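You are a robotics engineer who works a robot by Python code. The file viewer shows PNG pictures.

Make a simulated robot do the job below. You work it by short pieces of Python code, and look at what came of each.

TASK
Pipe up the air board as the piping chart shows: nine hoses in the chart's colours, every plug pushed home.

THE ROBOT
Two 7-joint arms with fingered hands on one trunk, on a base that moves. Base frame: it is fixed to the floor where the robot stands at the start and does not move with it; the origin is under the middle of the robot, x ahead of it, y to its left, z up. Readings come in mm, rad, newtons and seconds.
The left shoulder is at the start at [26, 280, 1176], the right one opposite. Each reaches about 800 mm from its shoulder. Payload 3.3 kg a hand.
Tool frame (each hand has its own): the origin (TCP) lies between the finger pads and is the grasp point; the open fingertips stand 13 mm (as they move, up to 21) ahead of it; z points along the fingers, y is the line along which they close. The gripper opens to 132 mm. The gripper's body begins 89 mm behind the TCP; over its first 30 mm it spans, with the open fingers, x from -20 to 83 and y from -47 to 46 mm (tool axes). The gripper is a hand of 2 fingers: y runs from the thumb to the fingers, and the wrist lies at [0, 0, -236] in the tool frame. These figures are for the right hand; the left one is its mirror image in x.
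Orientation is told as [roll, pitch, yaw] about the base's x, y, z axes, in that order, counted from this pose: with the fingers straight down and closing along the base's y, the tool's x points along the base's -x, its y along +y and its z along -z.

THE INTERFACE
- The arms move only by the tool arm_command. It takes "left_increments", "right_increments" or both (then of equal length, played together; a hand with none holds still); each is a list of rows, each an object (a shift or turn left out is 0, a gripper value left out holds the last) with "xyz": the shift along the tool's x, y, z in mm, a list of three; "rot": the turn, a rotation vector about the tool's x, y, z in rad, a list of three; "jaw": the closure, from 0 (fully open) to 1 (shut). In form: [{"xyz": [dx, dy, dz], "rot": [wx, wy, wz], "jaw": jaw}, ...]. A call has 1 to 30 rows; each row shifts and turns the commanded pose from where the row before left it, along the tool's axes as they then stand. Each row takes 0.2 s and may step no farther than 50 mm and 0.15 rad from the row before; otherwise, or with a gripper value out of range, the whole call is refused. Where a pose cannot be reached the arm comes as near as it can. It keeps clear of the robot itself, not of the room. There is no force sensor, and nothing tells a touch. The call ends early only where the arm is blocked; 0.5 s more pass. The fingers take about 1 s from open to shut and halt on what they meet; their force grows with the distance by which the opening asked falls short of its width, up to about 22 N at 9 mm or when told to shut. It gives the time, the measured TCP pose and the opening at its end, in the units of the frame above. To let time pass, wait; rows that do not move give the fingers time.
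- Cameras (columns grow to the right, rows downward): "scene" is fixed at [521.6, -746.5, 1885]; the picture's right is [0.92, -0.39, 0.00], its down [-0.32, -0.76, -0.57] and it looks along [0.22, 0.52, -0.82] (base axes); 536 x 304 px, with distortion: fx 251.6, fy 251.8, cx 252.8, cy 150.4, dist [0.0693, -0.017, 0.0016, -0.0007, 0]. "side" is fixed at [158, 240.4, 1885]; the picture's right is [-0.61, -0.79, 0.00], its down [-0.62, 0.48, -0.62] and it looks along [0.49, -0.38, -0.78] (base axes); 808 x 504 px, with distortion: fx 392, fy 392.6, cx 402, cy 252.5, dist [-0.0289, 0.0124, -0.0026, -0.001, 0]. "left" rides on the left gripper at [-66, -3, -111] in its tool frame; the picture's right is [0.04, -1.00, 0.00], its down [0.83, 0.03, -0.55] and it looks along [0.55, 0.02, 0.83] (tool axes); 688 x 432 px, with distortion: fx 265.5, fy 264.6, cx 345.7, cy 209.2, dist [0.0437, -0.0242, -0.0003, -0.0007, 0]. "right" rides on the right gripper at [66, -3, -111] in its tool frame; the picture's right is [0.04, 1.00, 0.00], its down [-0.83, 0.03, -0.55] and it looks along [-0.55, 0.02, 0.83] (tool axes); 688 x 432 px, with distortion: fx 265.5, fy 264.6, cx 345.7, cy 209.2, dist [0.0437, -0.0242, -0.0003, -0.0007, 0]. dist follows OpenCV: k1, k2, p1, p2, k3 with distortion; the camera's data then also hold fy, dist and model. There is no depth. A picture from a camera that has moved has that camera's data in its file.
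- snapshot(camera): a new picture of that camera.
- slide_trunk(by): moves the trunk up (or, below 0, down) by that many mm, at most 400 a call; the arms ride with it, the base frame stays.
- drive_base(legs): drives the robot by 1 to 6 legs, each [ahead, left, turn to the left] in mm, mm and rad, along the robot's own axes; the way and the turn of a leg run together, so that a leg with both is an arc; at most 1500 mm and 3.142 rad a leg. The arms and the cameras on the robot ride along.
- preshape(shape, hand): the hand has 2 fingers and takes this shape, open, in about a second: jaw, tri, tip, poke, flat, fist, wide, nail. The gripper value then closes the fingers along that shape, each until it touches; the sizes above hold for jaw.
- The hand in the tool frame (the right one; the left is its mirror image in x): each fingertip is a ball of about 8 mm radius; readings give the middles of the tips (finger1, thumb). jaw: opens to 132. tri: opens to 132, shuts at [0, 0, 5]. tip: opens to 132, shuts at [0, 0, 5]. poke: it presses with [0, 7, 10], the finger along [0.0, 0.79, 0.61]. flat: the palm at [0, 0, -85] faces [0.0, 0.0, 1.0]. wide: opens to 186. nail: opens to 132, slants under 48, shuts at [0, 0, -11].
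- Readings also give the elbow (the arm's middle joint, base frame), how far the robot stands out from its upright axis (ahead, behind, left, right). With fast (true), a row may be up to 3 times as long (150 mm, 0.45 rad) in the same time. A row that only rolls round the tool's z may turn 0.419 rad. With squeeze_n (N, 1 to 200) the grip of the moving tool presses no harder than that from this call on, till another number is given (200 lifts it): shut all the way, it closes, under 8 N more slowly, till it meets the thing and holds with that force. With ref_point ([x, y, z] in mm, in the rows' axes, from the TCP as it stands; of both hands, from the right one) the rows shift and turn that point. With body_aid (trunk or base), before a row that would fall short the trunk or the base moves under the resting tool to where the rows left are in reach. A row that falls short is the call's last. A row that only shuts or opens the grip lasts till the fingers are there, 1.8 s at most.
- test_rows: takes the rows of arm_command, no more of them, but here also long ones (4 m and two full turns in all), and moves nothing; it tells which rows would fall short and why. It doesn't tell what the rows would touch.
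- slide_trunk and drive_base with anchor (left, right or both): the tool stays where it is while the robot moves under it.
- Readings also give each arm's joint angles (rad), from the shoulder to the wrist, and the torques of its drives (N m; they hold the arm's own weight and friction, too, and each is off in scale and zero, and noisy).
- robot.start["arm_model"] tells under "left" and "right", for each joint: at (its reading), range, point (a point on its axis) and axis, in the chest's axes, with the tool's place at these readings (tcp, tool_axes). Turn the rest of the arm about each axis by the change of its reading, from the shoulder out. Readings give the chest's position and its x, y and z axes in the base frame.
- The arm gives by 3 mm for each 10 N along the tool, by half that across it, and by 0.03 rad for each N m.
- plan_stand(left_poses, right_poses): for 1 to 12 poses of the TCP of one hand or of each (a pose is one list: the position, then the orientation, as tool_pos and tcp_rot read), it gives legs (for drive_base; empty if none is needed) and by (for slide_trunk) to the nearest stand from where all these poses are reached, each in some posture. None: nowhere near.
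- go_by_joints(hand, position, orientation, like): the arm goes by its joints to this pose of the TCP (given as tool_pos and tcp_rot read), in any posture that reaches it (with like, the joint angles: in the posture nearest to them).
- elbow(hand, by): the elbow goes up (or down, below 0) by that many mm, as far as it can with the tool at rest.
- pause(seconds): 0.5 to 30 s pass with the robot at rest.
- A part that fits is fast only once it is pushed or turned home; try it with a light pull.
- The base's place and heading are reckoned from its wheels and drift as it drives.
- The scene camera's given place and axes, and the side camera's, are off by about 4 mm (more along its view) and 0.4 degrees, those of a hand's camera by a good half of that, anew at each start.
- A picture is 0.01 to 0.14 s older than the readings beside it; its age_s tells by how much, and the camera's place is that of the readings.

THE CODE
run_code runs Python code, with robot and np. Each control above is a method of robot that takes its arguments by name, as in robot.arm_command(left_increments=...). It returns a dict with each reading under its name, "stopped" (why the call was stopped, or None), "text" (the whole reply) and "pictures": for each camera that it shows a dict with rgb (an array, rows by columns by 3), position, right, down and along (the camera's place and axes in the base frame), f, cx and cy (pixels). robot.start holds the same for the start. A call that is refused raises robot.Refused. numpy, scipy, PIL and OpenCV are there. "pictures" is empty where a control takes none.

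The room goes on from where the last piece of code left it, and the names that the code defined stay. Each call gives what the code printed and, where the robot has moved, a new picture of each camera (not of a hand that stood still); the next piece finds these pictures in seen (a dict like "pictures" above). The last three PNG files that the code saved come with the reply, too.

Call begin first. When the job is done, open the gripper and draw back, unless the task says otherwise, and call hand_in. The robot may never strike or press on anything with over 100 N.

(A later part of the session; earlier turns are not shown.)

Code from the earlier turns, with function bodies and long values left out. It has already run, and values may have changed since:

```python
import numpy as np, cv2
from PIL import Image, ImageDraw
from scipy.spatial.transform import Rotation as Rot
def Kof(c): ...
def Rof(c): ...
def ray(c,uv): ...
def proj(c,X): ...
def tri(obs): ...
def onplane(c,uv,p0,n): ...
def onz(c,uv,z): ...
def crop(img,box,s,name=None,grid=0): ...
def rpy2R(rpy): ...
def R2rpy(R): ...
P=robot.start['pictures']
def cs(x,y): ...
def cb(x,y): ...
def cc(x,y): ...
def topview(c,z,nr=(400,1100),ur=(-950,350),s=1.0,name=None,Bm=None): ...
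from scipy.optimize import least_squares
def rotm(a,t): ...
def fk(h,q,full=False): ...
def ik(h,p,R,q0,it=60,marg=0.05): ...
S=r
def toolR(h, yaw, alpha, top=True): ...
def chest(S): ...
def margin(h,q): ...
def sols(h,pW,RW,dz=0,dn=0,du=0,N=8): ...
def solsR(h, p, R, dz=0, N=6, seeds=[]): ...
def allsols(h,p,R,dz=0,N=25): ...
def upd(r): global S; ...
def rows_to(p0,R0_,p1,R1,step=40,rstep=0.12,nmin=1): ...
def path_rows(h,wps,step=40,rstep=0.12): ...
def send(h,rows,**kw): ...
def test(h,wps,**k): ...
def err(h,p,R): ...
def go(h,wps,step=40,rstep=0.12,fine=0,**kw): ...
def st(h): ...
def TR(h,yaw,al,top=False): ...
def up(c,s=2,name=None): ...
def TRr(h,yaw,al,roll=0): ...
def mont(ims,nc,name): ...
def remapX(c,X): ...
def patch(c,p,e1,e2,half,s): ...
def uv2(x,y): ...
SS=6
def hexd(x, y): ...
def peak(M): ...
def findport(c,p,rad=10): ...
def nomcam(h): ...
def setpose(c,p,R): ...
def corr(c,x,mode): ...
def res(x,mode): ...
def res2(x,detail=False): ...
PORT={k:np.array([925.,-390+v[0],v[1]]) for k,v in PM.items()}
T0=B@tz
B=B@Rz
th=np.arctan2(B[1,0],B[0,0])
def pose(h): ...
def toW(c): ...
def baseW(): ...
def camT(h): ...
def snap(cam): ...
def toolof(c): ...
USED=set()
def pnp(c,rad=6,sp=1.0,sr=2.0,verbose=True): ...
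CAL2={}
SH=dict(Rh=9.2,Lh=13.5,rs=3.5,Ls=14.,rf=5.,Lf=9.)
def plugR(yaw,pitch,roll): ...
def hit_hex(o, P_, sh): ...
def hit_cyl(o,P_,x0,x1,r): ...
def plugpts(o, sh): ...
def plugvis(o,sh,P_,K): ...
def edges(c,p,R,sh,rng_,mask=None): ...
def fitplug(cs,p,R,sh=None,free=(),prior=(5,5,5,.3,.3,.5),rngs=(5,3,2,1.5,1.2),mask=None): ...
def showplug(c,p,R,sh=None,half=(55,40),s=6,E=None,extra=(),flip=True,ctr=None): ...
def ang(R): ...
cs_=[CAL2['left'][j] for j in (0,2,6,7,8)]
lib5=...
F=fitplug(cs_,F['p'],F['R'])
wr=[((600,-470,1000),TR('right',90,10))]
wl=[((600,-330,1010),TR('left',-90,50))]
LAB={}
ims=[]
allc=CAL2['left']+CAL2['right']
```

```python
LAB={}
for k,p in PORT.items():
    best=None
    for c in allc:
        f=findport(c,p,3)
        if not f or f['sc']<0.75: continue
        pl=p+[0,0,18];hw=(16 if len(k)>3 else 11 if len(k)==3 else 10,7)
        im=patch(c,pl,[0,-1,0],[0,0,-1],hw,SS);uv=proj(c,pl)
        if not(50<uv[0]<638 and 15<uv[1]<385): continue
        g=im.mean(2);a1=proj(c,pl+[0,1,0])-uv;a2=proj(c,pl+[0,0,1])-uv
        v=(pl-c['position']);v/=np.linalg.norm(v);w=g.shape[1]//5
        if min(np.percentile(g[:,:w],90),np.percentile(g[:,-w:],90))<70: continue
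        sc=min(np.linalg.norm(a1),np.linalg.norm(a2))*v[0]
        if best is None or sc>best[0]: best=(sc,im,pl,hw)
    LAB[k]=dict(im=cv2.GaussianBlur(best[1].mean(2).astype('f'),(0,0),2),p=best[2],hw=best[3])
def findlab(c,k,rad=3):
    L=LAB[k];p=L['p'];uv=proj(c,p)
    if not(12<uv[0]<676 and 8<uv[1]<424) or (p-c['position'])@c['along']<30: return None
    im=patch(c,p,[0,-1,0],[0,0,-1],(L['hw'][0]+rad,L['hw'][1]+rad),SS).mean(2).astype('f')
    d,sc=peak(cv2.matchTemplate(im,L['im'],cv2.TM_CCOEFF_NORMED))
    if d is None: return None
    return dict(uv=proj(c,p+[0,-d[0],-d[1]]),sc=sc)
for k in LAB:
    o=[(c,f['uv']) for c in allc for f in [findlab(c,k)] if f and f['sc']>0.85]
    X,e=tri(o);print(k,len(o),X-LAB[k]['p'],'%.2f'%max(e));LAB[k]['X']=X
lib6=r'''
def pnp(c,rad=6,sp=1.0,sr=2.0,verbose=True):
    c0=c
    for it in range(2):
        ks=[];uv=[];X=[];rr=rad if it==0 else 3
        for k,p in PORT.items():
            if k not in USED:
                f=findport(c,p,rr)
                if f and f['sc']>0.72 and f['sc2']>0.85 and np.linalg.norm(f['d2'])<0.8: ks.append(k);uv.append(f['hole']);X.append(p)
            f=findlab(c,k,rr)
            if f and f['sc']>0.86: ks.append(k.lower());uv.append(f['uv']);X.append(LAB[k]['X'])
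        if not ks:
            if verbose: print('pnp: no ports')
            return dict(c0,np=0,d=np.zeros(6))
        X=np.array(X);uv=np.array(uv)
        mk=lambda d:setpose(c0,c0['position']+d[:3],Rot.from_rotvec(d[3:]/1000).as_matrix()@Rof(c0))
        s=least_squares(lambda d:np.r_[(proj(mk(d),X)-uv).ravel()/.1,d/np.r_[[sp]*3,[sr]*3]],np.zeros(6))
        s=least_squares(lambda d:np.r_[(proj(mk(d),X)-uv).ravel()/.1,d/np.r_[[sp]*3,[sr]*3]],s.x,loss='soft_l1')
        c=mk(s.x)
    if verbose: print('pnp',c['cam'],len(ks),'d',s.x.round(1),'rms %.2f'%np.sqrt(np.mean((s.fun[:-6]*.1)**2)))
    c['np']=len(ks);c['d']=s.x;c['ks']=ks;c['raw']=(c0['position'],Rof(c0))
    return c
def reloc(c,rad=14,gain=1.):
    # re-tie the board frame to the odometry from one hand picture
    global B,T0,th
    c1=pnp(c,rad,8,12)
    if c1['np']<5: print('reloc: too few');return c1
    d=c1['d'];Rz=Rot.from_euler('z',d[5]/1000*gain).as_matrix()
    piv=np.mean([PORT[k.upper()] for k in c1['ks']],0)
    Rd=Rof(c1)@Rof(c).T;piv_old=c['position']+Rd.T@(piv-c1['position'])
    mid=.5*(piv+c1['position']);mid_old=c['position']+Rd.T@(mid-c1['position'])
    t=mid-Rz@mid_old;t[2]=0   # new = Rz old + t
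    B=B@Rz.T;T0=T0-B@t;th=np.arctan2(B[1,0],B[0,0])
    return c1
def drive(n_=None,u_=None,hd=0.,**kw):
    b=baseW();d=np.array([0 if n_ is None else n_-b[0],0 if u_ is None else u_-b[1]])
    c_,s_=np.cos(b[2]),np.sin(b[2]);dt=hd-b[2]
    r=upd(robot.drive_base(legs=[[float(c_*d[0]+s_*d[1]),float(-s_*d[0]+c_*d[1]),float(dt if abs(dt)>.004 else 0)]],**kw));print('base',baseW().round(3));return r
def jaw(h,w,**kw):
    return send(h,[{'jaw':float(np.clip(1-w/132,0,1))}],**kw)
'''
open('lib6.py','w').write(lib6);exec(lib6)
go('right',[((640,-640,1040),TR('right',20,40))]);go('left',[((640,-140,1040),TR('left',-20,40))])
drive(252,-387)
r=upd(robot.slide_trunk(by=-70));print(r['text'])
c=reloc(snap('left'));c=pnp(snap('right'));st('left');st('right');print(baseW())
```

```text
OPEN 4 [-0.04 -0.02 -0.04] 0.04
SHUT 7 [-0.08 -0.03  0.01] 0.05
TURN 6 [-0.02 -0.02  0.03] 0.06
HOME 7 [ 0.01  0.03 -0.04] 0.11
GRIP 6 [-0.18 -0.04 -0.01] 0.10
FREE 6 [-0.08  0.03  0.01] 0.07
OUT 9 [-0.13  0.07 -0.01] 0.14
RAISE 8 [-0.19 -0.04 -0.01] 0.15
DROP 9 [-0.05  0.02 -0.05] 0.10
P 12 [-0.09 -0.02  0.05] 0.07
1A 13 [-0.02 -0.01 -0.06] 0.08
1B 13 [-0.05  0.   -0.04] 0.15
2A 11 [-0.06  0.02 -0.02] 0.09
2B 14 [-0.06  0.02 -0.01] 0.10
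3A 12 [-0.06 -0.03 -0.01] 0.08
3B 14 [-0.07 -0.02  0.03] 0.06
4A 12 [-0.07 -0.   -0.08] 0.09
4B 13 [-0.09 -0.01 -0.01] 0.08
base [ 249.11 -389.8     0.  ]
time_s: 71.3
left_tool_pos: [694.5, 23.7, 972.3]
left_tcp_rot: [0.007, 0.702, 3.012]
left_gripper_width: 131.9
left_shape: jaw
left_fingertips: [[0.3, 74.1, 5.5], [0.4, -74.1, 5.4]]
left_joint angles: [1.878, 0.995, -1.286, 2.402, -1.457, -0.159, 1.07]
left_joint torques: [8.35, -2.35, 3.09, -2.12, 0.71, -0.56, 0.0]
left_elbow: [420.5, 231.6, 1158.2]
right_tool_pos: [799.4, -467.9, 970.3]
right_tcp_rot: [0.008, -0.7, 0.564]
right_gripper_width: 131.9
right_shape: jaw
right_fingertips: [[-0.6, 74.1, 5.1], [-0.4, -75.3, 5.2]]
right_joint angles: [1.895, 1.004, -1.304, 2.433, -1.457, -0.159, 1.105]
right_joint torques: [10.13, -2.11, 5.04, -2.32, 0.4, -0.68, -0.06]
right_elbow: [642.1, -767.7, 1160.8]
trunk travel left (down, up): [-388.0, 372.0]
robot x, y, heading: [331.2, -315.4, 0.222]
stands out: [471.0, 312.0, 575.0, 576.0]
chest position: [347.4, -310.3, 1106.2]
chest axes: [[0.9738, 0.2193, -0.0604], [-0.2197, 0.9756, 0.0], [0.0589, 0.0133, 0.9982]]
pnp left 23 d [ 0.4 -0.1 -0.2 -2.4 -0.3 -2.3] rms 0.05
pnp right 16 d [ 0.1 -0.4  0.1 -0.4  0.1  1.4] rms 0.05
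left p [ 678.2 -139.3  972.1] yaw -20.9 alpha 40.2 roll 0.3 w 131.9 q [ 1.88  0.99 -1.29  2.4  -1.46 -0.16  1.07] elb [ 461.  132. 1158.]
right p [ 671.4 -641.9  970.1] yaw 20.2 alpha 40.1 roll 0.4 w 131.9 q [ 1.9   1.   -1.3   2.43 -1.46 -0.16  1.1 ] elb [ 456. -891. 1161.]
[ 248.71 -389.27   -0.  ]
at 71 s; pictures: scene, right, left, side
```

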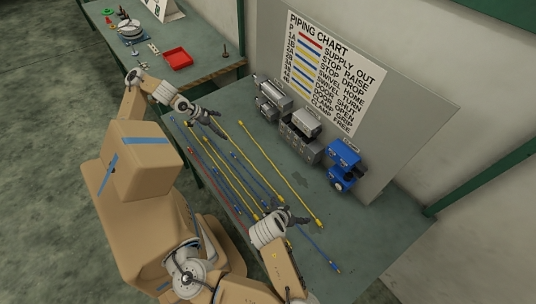

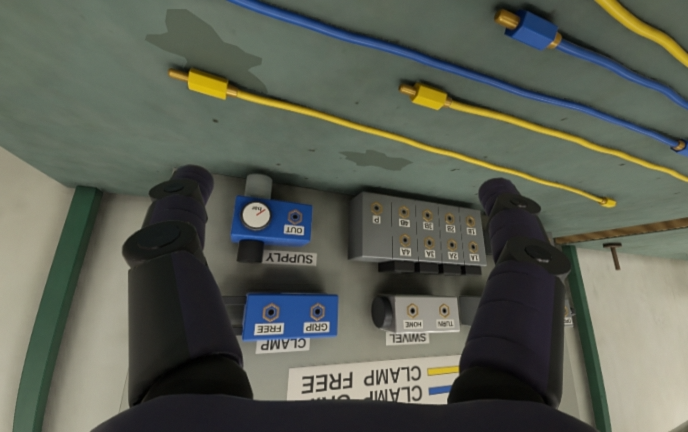

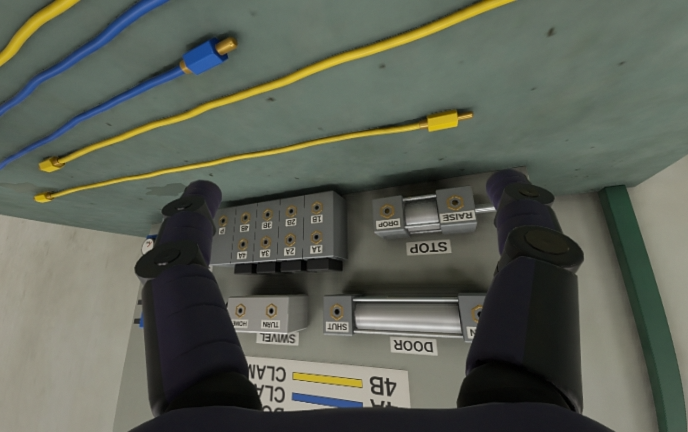

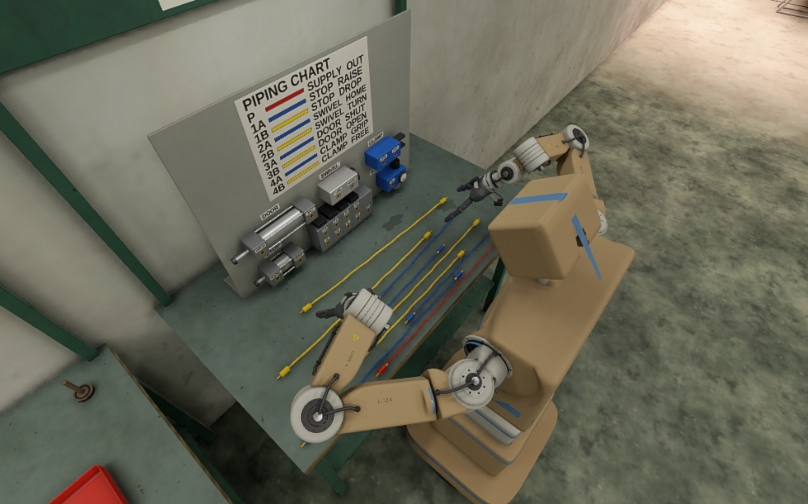

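```python
def chestW():
    cp,cR=chest(S);return B.T@(cp-T0),B.T@cR
QN=np.array([1.9,0.6,-1.9,1.5,-0.7,0.2,0.8])
def best_ik(h,p,R,bu=None,dz=0,q0=None):
    cp,cR=chestW();cp=cp+[0,0 if bu is None else bu-baseW()[1],dz]
    pc=cR.T@(np.array(p,float)-cp);Rc=cR.T@R
    for q0_ in ([QN,np.array([1.6,0.3,-1.5,1.0,-0.5,0,1.5]),np.array([1.8,0.9,-1.9,1.8,-0.6,0.6,-0.5])] if q0 is None else [q0]):
        q,e=ik(h,pc,Rc,q0_,it=40,marg=0.1)
        if e<5e-3 and q[3]>0.45: return q
    return None
def scan(h,p,yaw,al=40,dz=0,us=range(-1000,301,50)):
    ok=[u_ for u_ in us if abs(p[1]-u_)<750 and best_ik(h,p,TR(h,yaw,al),u_,dz) is not None];return ok
for h in('left','right'):
    print(h,'Y1L',scan(h,(812,-94,862),86));print(h,'2B',scan(h,(905,-342,895),0))
    print(h,'2B pre',scan(h,(820,-342,905),0));print(h,'TURN',scan(h,(905,-370,1050),0))
```

```text
left Y1L []
left 2B [-900, -850, -800, -750, -700, -650, -600, -550, -500, -450, -400, -350]
left 2B pre [-1000, -950, -900, -850, -800, -750, -700, -650, -600, -550, -500, -450, -400, -350]
left TURN [-850, -800, -750, -700, -650, -600, -550, -500, -450]
right Y1L [-150, -100, -50, 0, 50, 100, 150, 200]
right 2B [-250, -200, -150, -100, -50, 0, 50, 100, 150, 200]
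right 2B pre [-350, -300, -250, -200, -150, -100, -50, 0, 50, 100, 150, 200, 250, 300]
right TURN [-250, -200, -150, -100, -50, 0, 50, 100]
at 71 s; pictures: none, as the robot has not moved
```

```python
lib7=r'''
def colness(rgb,col):
    f=rgb.astype('f');R_,G_,B_=f[...,0],f[...,1],f[...,2];s=f.sum(2)+40
    if col=='y': m=np.clip((np.minimum(G_,R_)-B_)/s*4-.35,0,1)*np.clip((G_/(R_+1)-.68)*12,0,1)
    elif col=='b': m=np.clip((B_-R_)/s*6-.45,0,1)
    else: m=np.clip((R_-G_)/s*5-.6,0,1)
    return m.astype('f')
def silh(c,p,R,box,sh=None,stub=12):
    sh=SH if sh is None else sh
    an=np.radians(np.arange(0,360,60));M=np.zeros(((box[3]-box[1])*4,(box[2]-box[0])*4),np.uint8)
    def hull(x0,x1,r,val):
        V=np.r_[np.c_[np.full(6,x0),r*np.cos(an),r*np.sin(an)],np.c_[np.full(6,x1),r*np.cos(an),r*np.sin(an)]]
        uv=(proj(c,p+V@R.T)+.5-box[:2])*4-.5;cv2.fillConvexPoly(M,cv2.convexHull(uv.round().astype(np.int32)),val)
    o=R.T@(c['position']-p)
    parts=[(sh['Lh'],sh['Lh']+sh['Ls'],sh['rs'],0),(-sh['Lh'],sh['Lh'],sh['Rh'],255),(-sh['Lh']-sh['Lf'],-sh['Lh'],sh['rf'],0),(-sh['Lh']-sh['Lf']-stub,-sh['Lh']-sh['Lf'],3.2,255)]
    parts.sort(key=lambda a:-abs(.5*(a[0]+a[1])-o[0]))
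    for a in parts: hull(*a)
    return cv2.resize(M,(box[2]-box[0],box[3]-box[1]),interpolation=cv2.INTER_AREA).astype('f')/255
def coarse(c,p,yaw,col,rad=25,dy=(-20,-10,0,10,20),pitch=0):
    p=np.array(p,float);m=cv2.copyMakeBorder(colness(c['rgb'],col),150,150,150,150,cv2.BORDER_CONSTANT,value=0);uv=proj(c,p);best=None
    hw=int(22*c['f']/((p-c['position'])@c['along']));u0=uv.round().astype(int);box=np.array([u0[0]-hw,u0[1]-hw,u0[0]+hw,u0[1]+hw])
    for d in dy:
        T=silh(c,p,plugR(np.radians(yaw+d),np.radians(pitch),0),box)
        M=cv2.matchTemplate(m[box[1]+150-rad:box[3]+150+rad,box[0]+150-rad:box[2]+150+rad],T,cv2.TM_CCOEFF_NORMED)
        j,i=np.unravel_index(M.argmax(),M.shape)
        if best is None or M[j,i]>best[0]: best=(M[j,i],onz(c,uv+[i-rad,j-rad],p[2]),yaw+d)
    return best
def findplug(c,p,yaw,col,rad=25,dy=(-20,-10,0,10,20),prior=(4,4,.5,.15,.03,.1)):
    sc,p1,y1=coarse(c,p,yaw,col,rad,dy);sc,p1,y1=coarse(c,p1,y1,col,5,(-6,-3,0,3,6))
    F=fitplug([c],p1,plugR(np.radians(y1),0,0),prior=prior,rngs=(3,2,1.5,1.2))
    print('plug sc %.2f'%sc,F['p'].round(1),ang(F['R']).round(1),'med %.2f inl %d/%d'%(F['med'],F['inl'],F['N']))
    return F
AL=40.;GX=-3.
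def grasp_pose(h,p,yaw,dz=0,al=None,zt=859.):
    R=TR(h,yaw,AL if al is None else al);d=np.array([np.cos(np.radians(yaw)),np.sin(np.radians(yaw)),0])
    tip=np.array([p[0],p[1],zt+dz])+d*GX
    return tip-5*R[:,2],R
def okgo(h,wps,**kw):
    t_=test(h,wps)
    if 'every row' not in t_['text']: print(t_['text']);raise RuntimeError('out of reach')
    return go(h,wps,**kw)
def park(h,x=420,y=330,z=1060):
    b=baseW();sg=1 if h=='left' else -1
    return okgo(h,[((b[0]+x,b[1]+sg*y,z),TR(h,-15*sg,35))])
'''
open('lib7.py','w').write(lib7);exec(lib7)
park('left',470,300,1040);park('right',470,300,1040)
drive(250,-80)
jaw('right',34)
g=grasp_pose('right',(812.5,-94),86,45)
okgo('right',[(g[0]+[-30,0,50],g[1]),g],fine=1);st('right')
c=snap('right');c=pnp(c,12,5,8)
F=findplug(c,(812.5,-94,857),86,'y');showplug(c,F['p'],F['R'],half=(80,60),s=5,extra=[c['tp']+5*c['tR'][:,2]]).save('a.png')
```

```text
base [248.12 -68.34  -0.01]
right p [ 812.  -100.8  908. ] yaw 86.1 alpha 39.9 roll 0.0 w 34.6 q [ 1.84  0.11 -1.98  0.81 -0.73  0.83 -0.39] elb [ 575. -350. 1156.]
pnp right 2 d [-1.1 -3.8  0.7 -2.3 -2.2 -0.6] rms 0.01
plug sc 0.93 [812.5 -90.6 854.1] [86.5  1.4  0.7] med 0.16 inl 73/87
at 83 s; pictures: scene, right, left, side, a.png
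```

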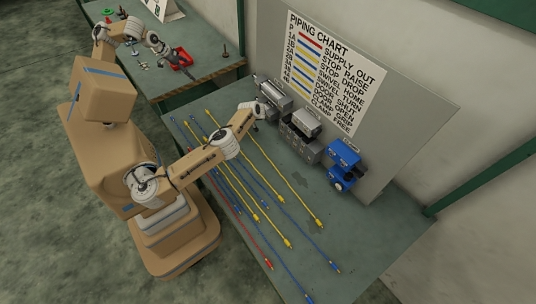

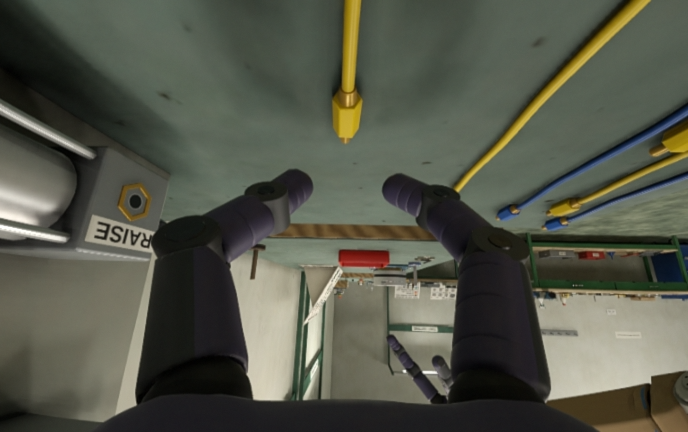

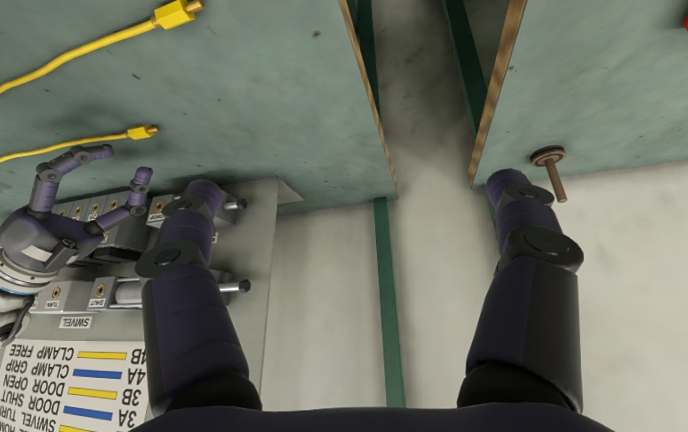

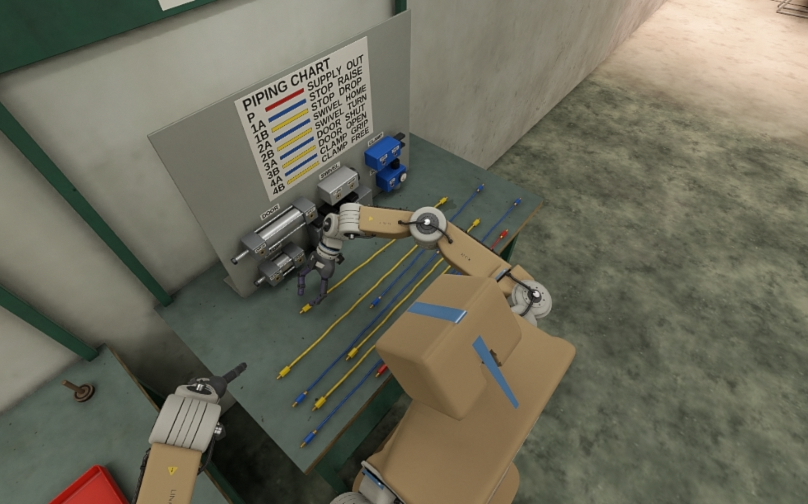

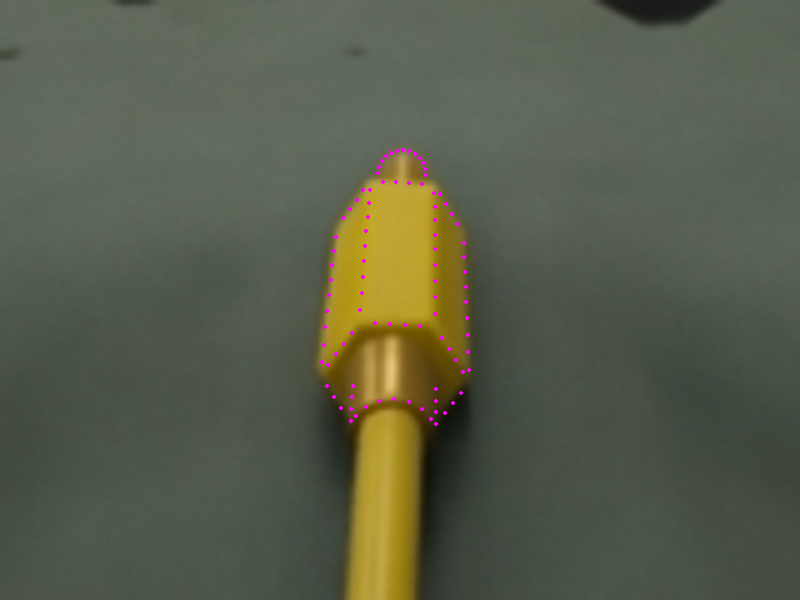

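```python
c=snap('right')
F=findplug(c,(812.5,-94,857),86,'y',prior=(4,4,.03,.15,.01,.1))
print(S['right_fingertips'])
g=grasp_pose('right',F['p'],ang(F['R'])[0])
go('right',[(g[0]+[0,0,12],g[1])],fine=1)
go('right',[g],step=6,fine=1);st('right');print(g[0],S['right_joint torques'])
c=snap('right');F2=findplug(c,F['p'],ang(F['R'])[0],'y',prior=(4,4,.03,.15,.01,.1))
tips=[c['tp']+c['tR']@np.array(t) for t in S['right_fingertips']];print(tips)
i1=showplug(c,F2['p'],F2['R'],half=(80,60),s=4,extra=tips)
cl=snap('left');i2=showplug(cl,F2['p'],F2['R'],half=(80,60),s=4,extra=tips)
mont([i1,i2],2,'a.png')
```

```text
plug sc 0.93 [813.  -91.6 857. ] [86.4 -0.1 -0.6] med 0.18 inl 61/78
[[-0.2, 24.4, 5.2], [0.1, -25.8, 3.7]]
right p [812.8 -97.2 864. ] yaw 86.8 alpha 39.7 roll 0.2 w 34.7 q [ 1.75  0.08 -2.01  0.74 -0.67  0.83 -0.43] elb [ 579. -342. 1127.]
[812.61 -97.8  862.83] [17.56, -0.65, 3.25, -1.7, 0.32, 0.05, -0.03]
plug sc 0.87 [812.2 -90.4 857. ] [85.9  1.   0.4] med 0.21 inl 56/72
[array([788.64, -92.28, 860.24]), array([838.69, -96.43, 861.04])]
at 85 s; pictures: scene, right, side, a.png
```

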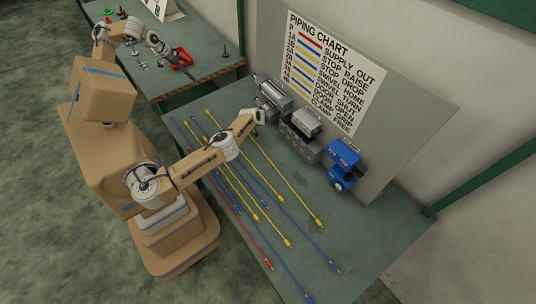

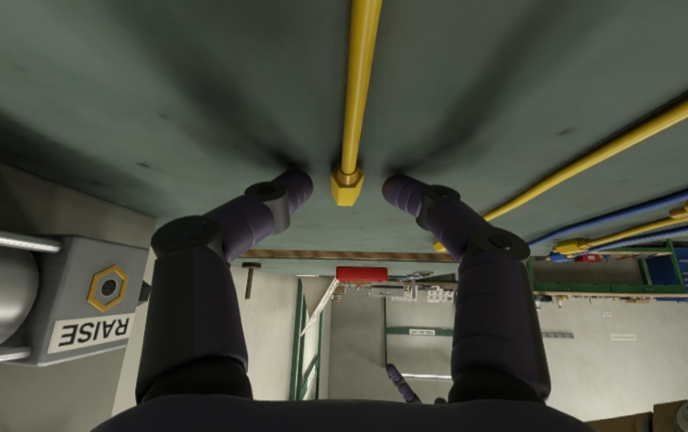

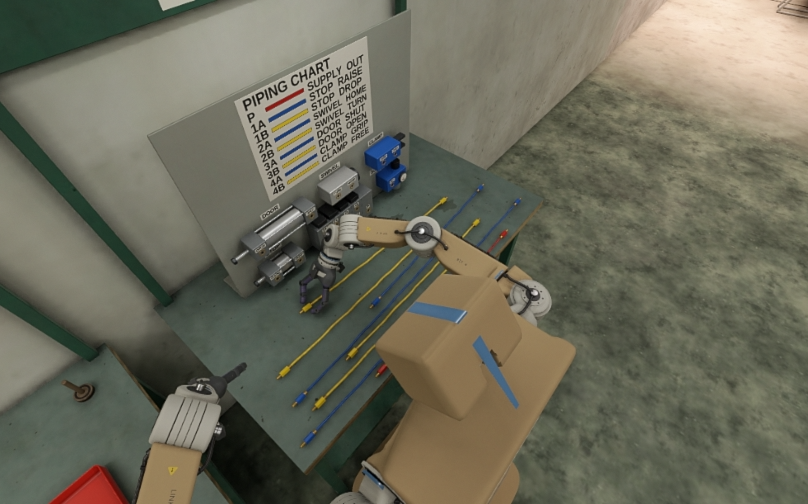

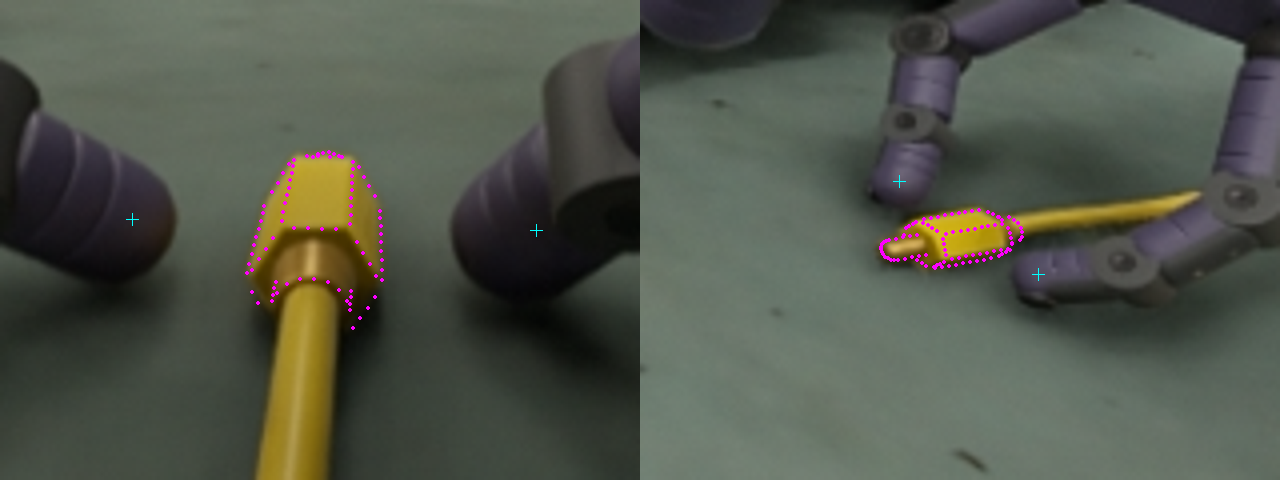

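```python
def shift(h,d,n=1,**kw):
    R=pose(h)[1];return send(h,[{'xyz':[float(a) for a in R.T@np.array(d,float)/n]}]*n,**kw)
shift('right',[0,0,-1.5]);st('right');print(S['right_fingertips'],S['right_joint torques'])
send('right',[{'jaw':1.0}],squeeze_n=22);st('right');print(S['right_fingertips'])
def two(h,p,R,half=(70,52),s=4.5):
    o='left' if h=='right' else 'right';c=snap(h);cl=snap(o)
    tips=[c['tp']+c['tR']@np.array(t) for t in S[h+'_fingertips']]
    return c,cl,[showplug(c,p,R,half=half,s=s,extra=tips),showplug(cl,p,R,half=half,s=s,extra=tips)]
c,cl,i1=two('right',F2['p'],F2['R'])
shift('right',[0,0,32],4);st('right');print(S['right_fingertips'])
c,cl,i2=two('right',F2['p']+[0,0,31],F2['R'])
mont(i1+i2,2,'a.png')
```

```text
right p [813.1 -97.3 864. ] yaw 86.6 alpha 39.7 roll 0.1 w 34.8 q [ 1.74  0.07 -2.01  0.73 -0.67  0.83 -0.43] elb [ 581. -338. 1126.]
[[-0.2, 24.4, 5.2], [-0.4, -24.7, 3.7]] [16.15, -0.85, 2.39, -1.69, 0.21, -0.1, -0.06]
right p [813.7 -96.8 864.1] yaw 86.5 alpha 39.9 roll -0.1 w 19.9 q [ 1.74  0.08 -2.01  0.74 -0.67  0.82 -0.43] elb [ 578. -341. 1131.]
[[-0.5, 17.2, 4.7], [-0.4, -19.2, 4.2]]
right p [811.6 -97.1 894. ] yaw 86.9 alpha 39.7 roll 0.2 w 9.2 q [ 1.81  0.09 -2.    0.76 -0.71  0.85 -0.41] elb [ 577. -340. 1146.]
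[[-0.7, 11.8, 4.8], [-0.3, -11.1, 5.3]]
at 88 s; pictures: scene, right, side, a.png
```

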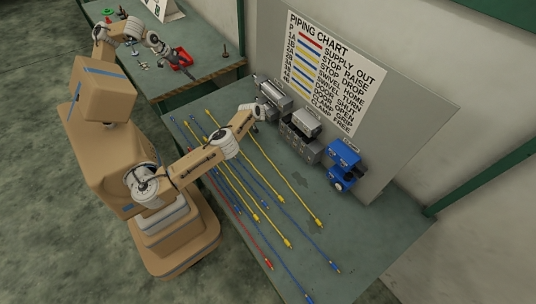

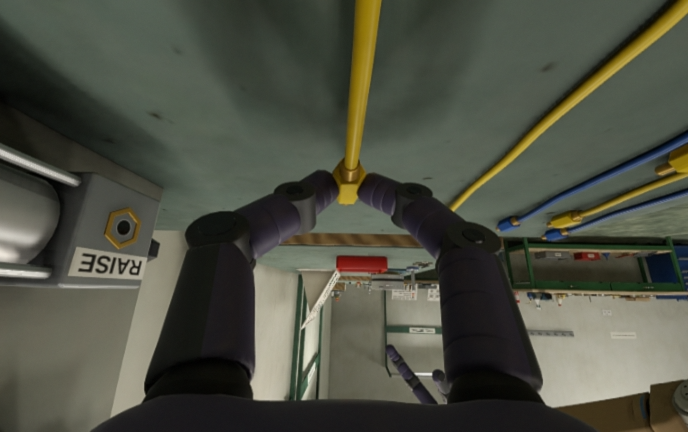

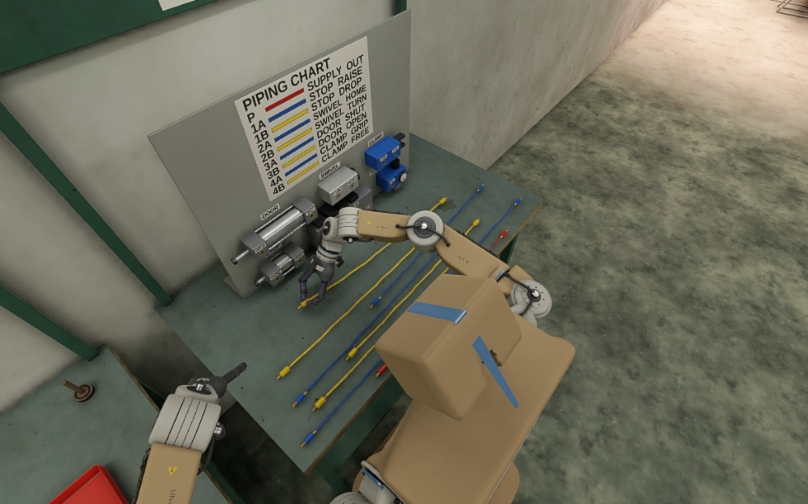

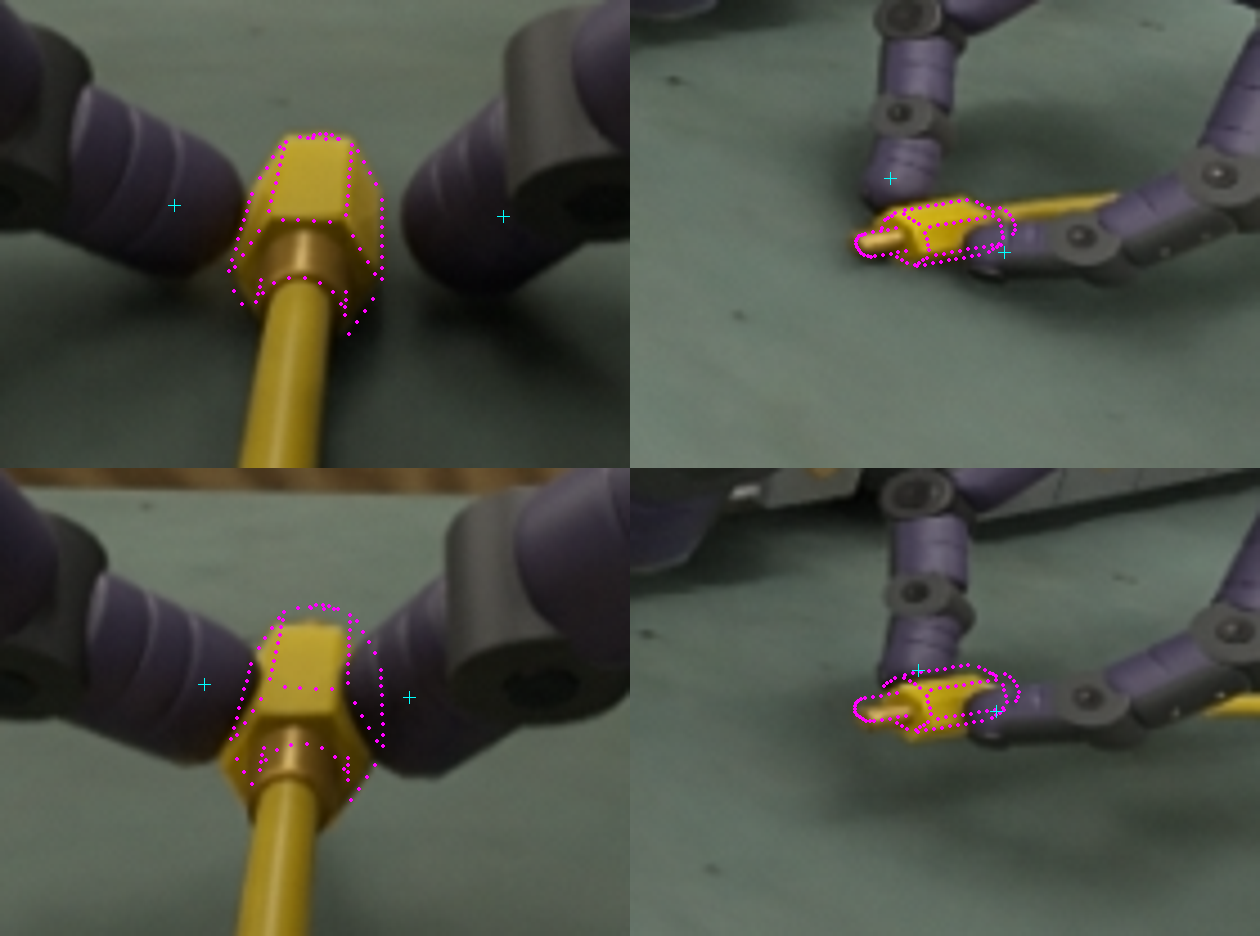

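```python
shift('right',[-30,0,40],3)
pr=pose('right')[0]
okgo('left',[((pr[0]-20,pr[1]+70,pr[2]+20),TR('left',-80,40))]);st('left');st('right')
c=snap('right');cl=snap('left')
p0=c['tp']+c['tR']@np.array([0,0,5.])+[0,3,-5]
Fh=fitplug([c,cl],p0,F2['R'],prior=(4,4,4,.2,.2,.3));print(Fh['p']-p0,ang(Fh['R']),Fh['med'],Fh['inl'],Fh['N'])
tips=[c['tp']+c['tR']@np.array(t) for t in S['right_fingertips']]
mont([showplug(c,Fh['p'],Fh['R'],half=(45,40),s=8,extra=tips),showplug(cl,Fh['p'],Fh['R'],half=(45,40),s=8,extra=tips)],2,'a.png')
```

```text
left p [762.4 -30.3 951.7] yaw -80.5 alpha 39.8 roll 0.3 w 131.9 q [ 1.92  0.39 -1.75  1.36 -0.84  0.5  -0.17] elb [ 560.  301. 1183.]
right p [781.6 -98.6 932.1] yaw 86.7 alpha 39.8 roll 0.2 w 8.4 q [ 1.89  0.23 -1.86  1.07 -0.81  0.7  -0.34] elb [ 568. -384. 1174.]
[ 0.83 -0.7   1.38] [82.7   0.6  -2.85] 0.19901702237353547 81 105
at 92 s; pictures: scene, right, left, side, a.png
```

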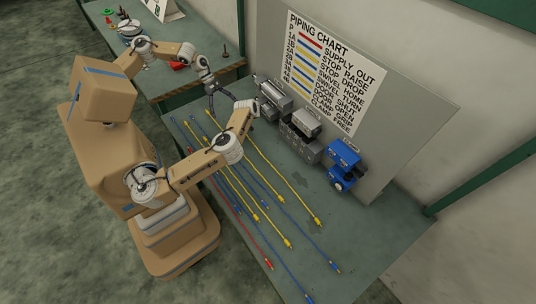

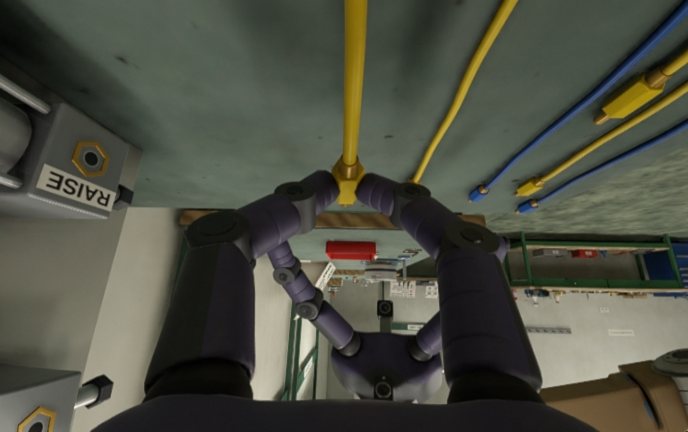

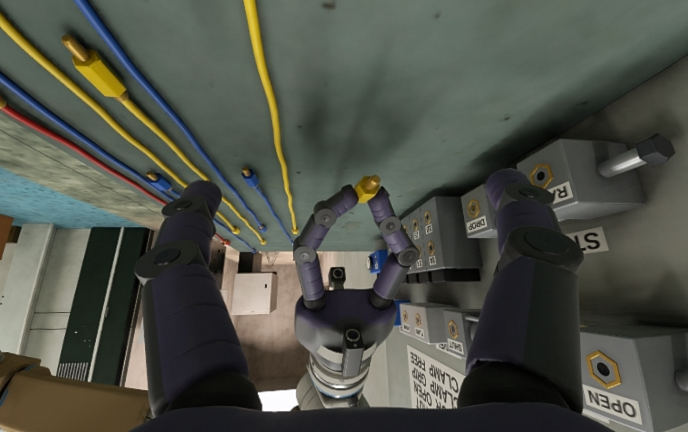

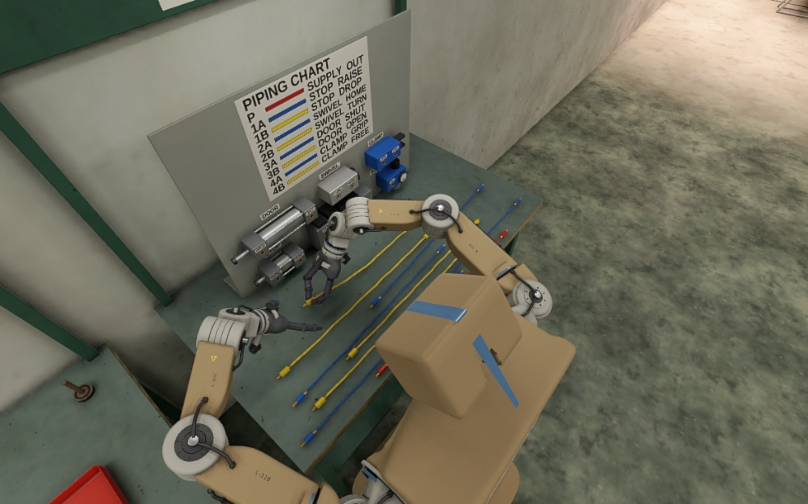

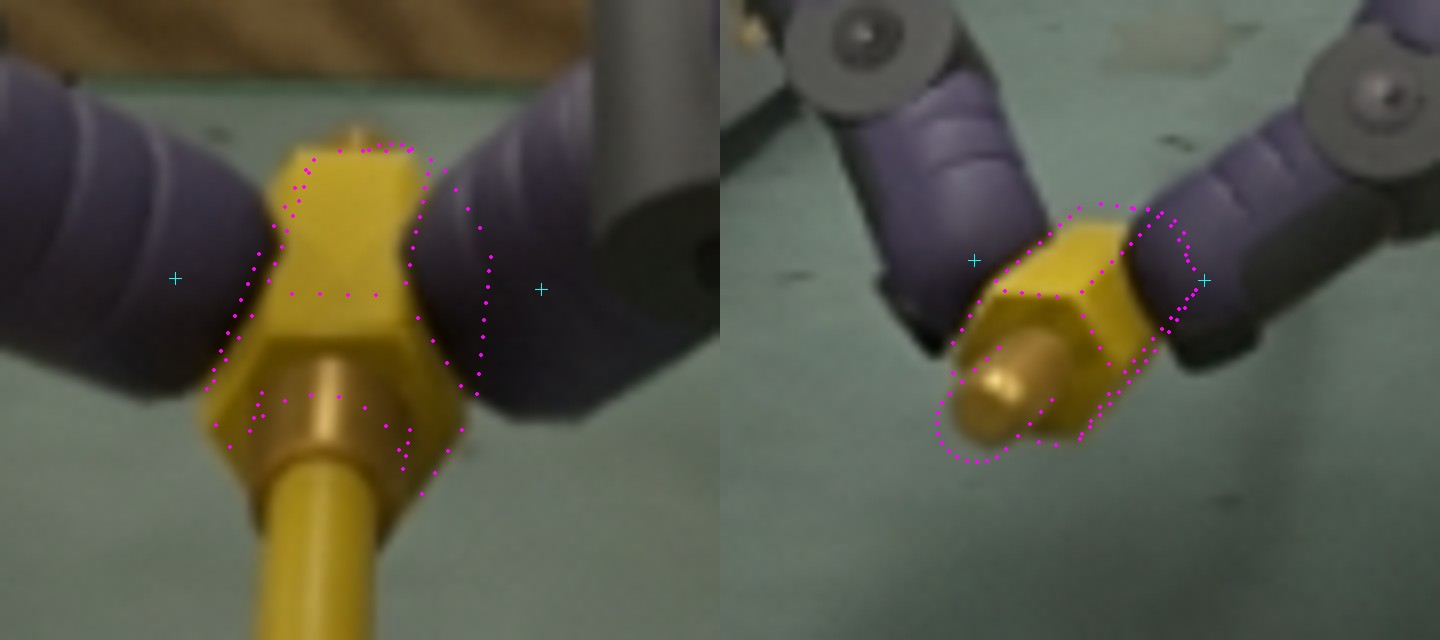

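```python
park('left',470,300,1040)
shift('right',[20,0,-52],4);st('right')
ims=[]
for i in range(4):
    c=snap('right');ims.append(crop(c['rgb'],(312,150,382,215),5).rotate(180));print(S['time_s'],S['right_gripper_width'],S['right_fingertips'])
    if i<3: upd(robot.pause(seconds=6))
mont(ims,4,'a.png')
```

```text
right p [802.4 -97.2 880.1] yaw 87.2 alpha 39.7 roll 0.4 w 8.4 q [ 1.78  0.14 -1.95  0.86 -0.72  0.76 -0.42] elb [ 578. -359. 1139.]
96.8 8.4 [[0.3, 11.2, 4.0], [0.9, -12.0, 3.9]]
102.8 8.4 [[0.3, 11.2, 4.0], [0.9, -12.0, 3.9]]
108.8 8.4 [[0.3, 11.2, 4.0], [0.9, -12.0, 3.9]]
114.8 8.6 [[-0.1, 10.0, 3.4], [0.9, -12.0, 3.9]]
at 115 s; pictures: scene, right, left, side, a.png
```

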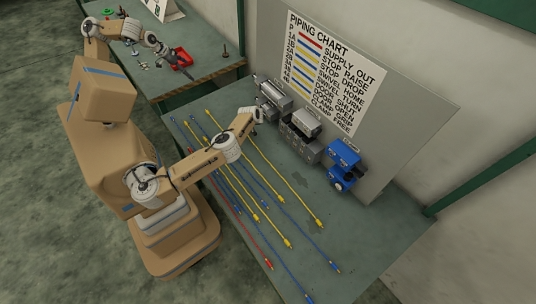

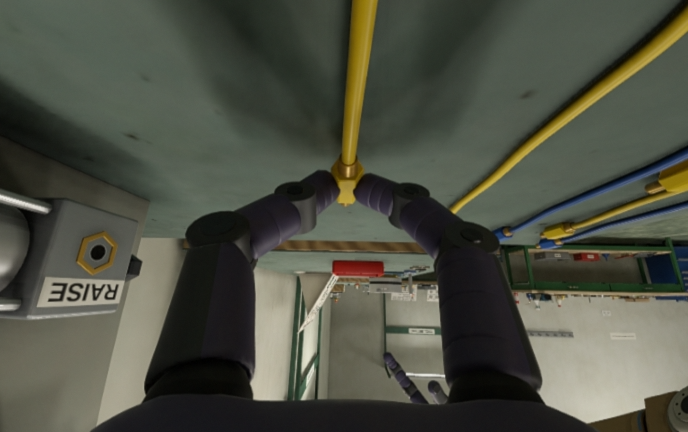

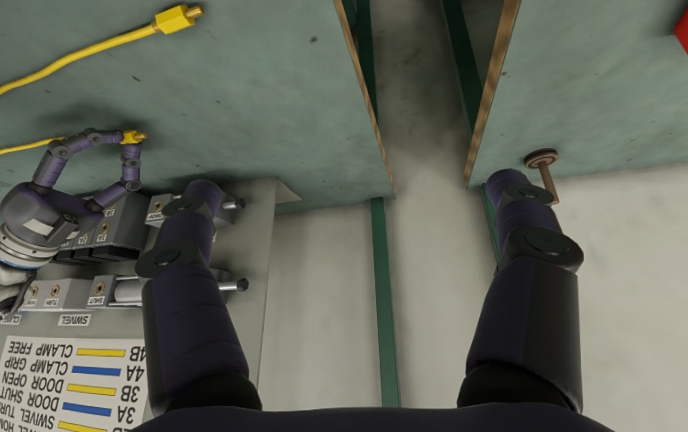

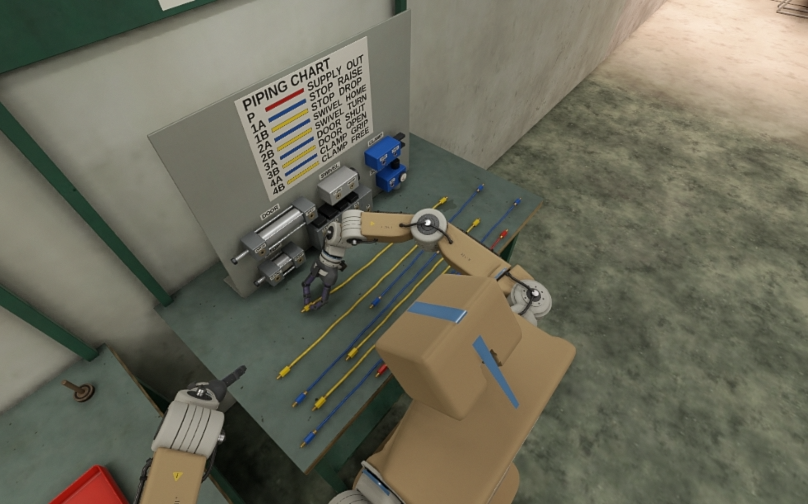

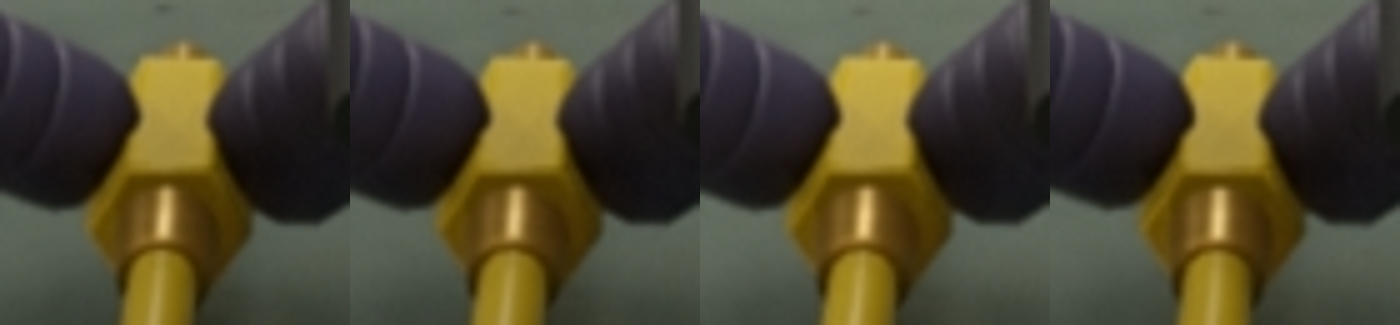

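```python
shift('right',[0,0,-13],3);st('right')
jaw('right',28);shift('right',[0,0,25],2)
c=snap('right');F=findplug(c,(802,-93,857),86,'y',prior=(4,4,.03,.15,.01,.1))
AL=45.
g=grasp_pose('right',F['p'],ang(F['R'])[0],zt=860.)
jaw('right',24)
go('right',[(g[0]+[0,0,10],g[1])],fine=1)
go('right',[g],step=5);st('right');print(g[0])
ims=[crop(snap('right')['rgb'],(302,150,392,215),5).rotate(180)]
send('right',[{'jaw':1.0}]);print(S['right_gripper_width'],S['right_fingertips'],pose('right')[0])
upd(robot.pause(seconds=1));print(S['right_gripper_width'],S['right_fingertips'],pose('right')[0])
ims+=[crop(snap('right')['rgb'],(302,150,392,215),5).rotate(180)]
mont(ims,3,'a.png')
```

```text
right p [803.6 -98.8 868.3] yaw 86.9 alpha 39.7 roll 0.3 w 8.6 q [ 1.76  0.13 -1.96  0.85 -0.71  0.75 -0.43] elb [ 579. -357. 1133.]
plug sc 0.93 [803. -92. 857.] [85.9  0.3 -1.3] med 0.13 inl 66/73
right p [802.3 -98.6 863. ] yaw 85.9 alpha 45.0 roll -0.0 w 23.3 q [ 1.7   0.21 -1.88  0.92 -0.66  0.7  -0.45] elb [ 578. -385. 1120.]
[802.58 -98.5  863.54]
7.1 [[-0.3, 13.1, 6.7], [-0.2, -15.2, 5.7]] [802.66 -99.4  864.43]
8.9 [[0.2, 11.5, 5.5], [1.0, -11.4, 5.0]] [802.44 -99.04 864.43]
at 122 s; pictures: scene, right, side, a.png
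```

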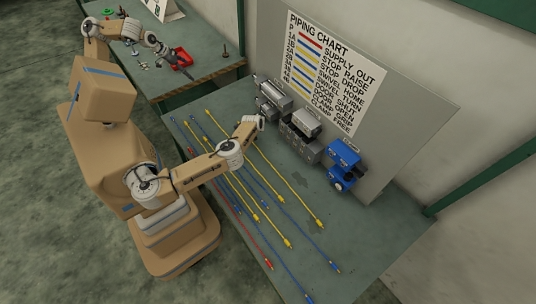

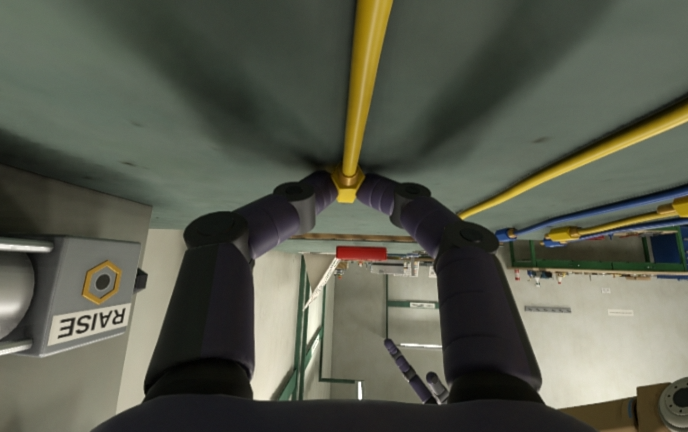

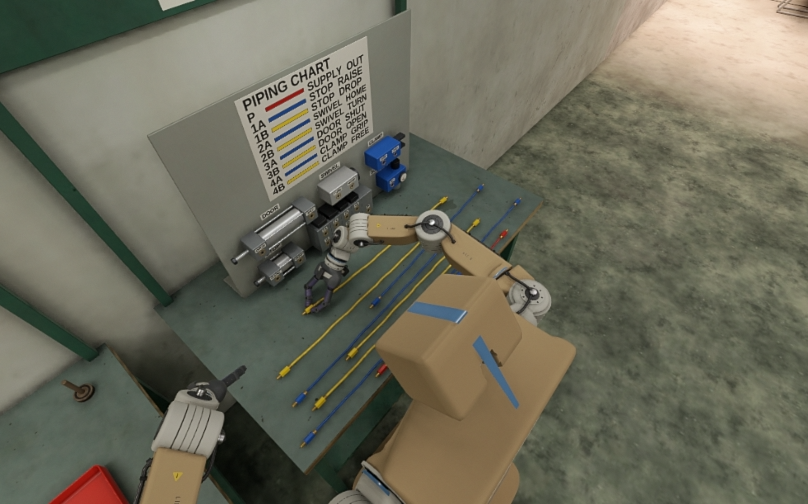

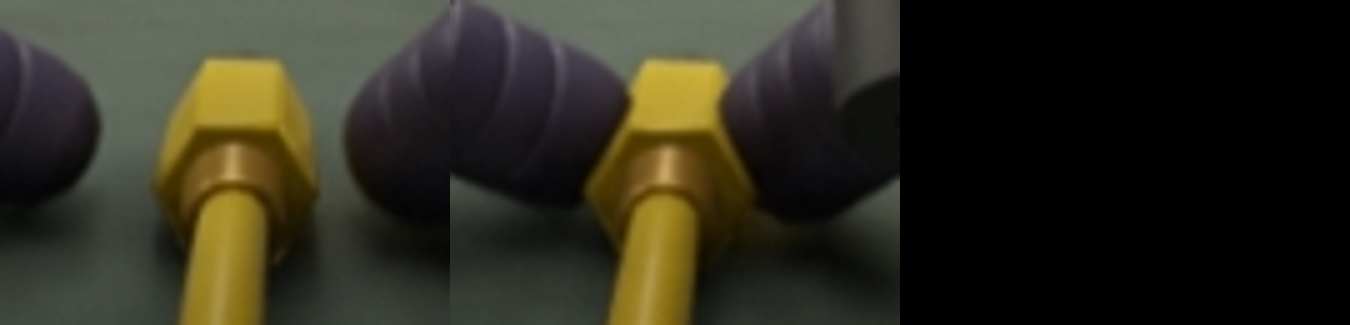

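```python
lib8=r'''
def fingercaps(h,c,w=None):
    tp,tR=toolof(c);w=S[h+'_gripper_width'] if w is None else w;caps=[]
    for sg in(1,-1):
        t=np.array([0,sg*(w/2+7.6),4.8]);k=t+26*np.array([0,sg*.6,-.8]);k2=k+32*np.array([0,sg*.55,-.83])
        caps+=[(tp+tR@t,tp+tR@k,9.3),(tp+tR@k,tp+tR@k2,11)]
    return caps
def capsmask(caps):
    def m(c,X,K):
        d=c['position']-X;d/=np.linalg.norm(d,axis=1)[:,None];Q=X[:,None]+d[:,None]*np.arange(-3,90,1.5)[None,:,None];ok=np.ones(len(X),bool)
        for a,b,r in caps:
            ab=b-a;t=np.clip((Q-a)@ab/(ab@ab),0,1);ok&=~(np.linalg.norm(Q-a-t[...,None]*ab,axis=-1)<r).any(1)
        return ok
    return m
def inhand(h,cs,p0,R0_,prior=(1.,3,3,.2,.2,.4),starts=None,verbose=True):
    caps=fingercaps(h,cs[0]);best=None
    for dz,dp,dr in (starts or [(0,0,0),(-1.5,0,0),(0,5,0),(-1.5,5,0),(0,-5,0),(-1,10,0)]):
        p=p0+R0_[:,2]*dz;R=R0_@Rot.from_euler('YX',[-dp,dr],degrees=True).as_matrix()
        cp=caps+[(p-23*R[:,0],p-70*R[:,0]-[0,0,4],3.6)]
        F=fitplug(cs,p,R,prior=prior,rngs=(4,2.5,1.5,1.2),mask=capsmask(cp))
        if best is None or F['inl']-.5*(F['N']-F['inl'])>best['inl']-.5*(best['N']-best['inl']): best=F
    F=best;tp,tR=toolof(cs[0]);F['pt']=tR.T@(F['p']-tp);F['Rt']=tR.T@F['R'];F['tip']=F['p']+29*F['R'][:,0];F['caps']=caps
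    if verbose: print('inhand p',F['p'].round(1),'tip',F['tip'].round(1),'ang',ang(F['R']).round(1),'pt',F['pt'].round(1),'med %.2f inl %d/%d'%(F['med'],F['inl'],F['N']))
    return F
def showF(c,F,half=(36,32),s=8,extra=(),i=0):
    m=proj(c,F['p']).round().astype(int);box=(m[0]-half[0],m[1]-half[1],m[0]+half[0],m[1]+half[1])
    im=crop(c['rgb'],box,s);d=ImageDraw.Draw(im);f=lambda uv:(np.array(uv)+.5-box[:2])*s
    for q in f(F['E'][i]['uv']): d.ellipse([q[0]-1.5,q[1]-1.5,q[0]+1.5,q[1]+1.5],fill=(255,0,255))
    for X in extra:
        q=f(proj(c,X));d.line([q[0]-6,q[1],q[0]+6,q[1]],fill=(0,255,255));d.line([q[0],q[1]-6,q[0],q[1]+6],fill=(0,255,255))
    return im.rotate(180)
'''
lib5=lib5.replace("vis&=mask(c,uv,K)","vis&=mask(c,p+P_@R.T,K)");open('lib5.py','w').write(lib5);exec(lib5)
open('lib8.py','w').write(lib8);exec(lib8)
c=snap('right');Fa=inhand('right',[c],F['p'],F['R']);ims=[showF(c,Fa)]
HP,HR=Fa['pt'],Fa['Rt']
shift('right',[0,0,30],4)
okgo('right',[((815,-200,930),TR('right',60,45)),((835,-342,915),TR('right',0,45))],step=25,rstep=0.1);st('right')
c=reloc(snap('right'));tp,tR=toolof(c);Fa=inhand('right',[c],tp+tR@HP,tR@HR);ims+=[showF(c,Fa)];mont(ims,2,'a.png')
```

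```text
inhand p [803.1 -94.3 858. ] tip [804.9 -65.3 858.5] ang [86.4  1.  -2.3] pt [ 1.1 -0.3  8.1] med 0.16 inl 31/38
right p [ 832.9 -343.7  915.7] yaw -0.0 alpha 44.9 roll 0.2 w 8.8 q [ 1.82  0.71 -1.69  1.77 -1.12 -0.53  0.97] elb [ 520. -513. 1149.]
pnp right 15 d [-0.8 -4.7 -1.  -1.  -1.   0.8] rms 0.04
inhand p [ 833.9 -348.9  908.6] tip [ 862.8 -348.9  911.5] ang [-0.1  5.7 -1.8] pt [ 3.8 -0.7  5.9] med 0.25 inl 30/37
at 128 s; pictures: scene, right, side, a.png
```

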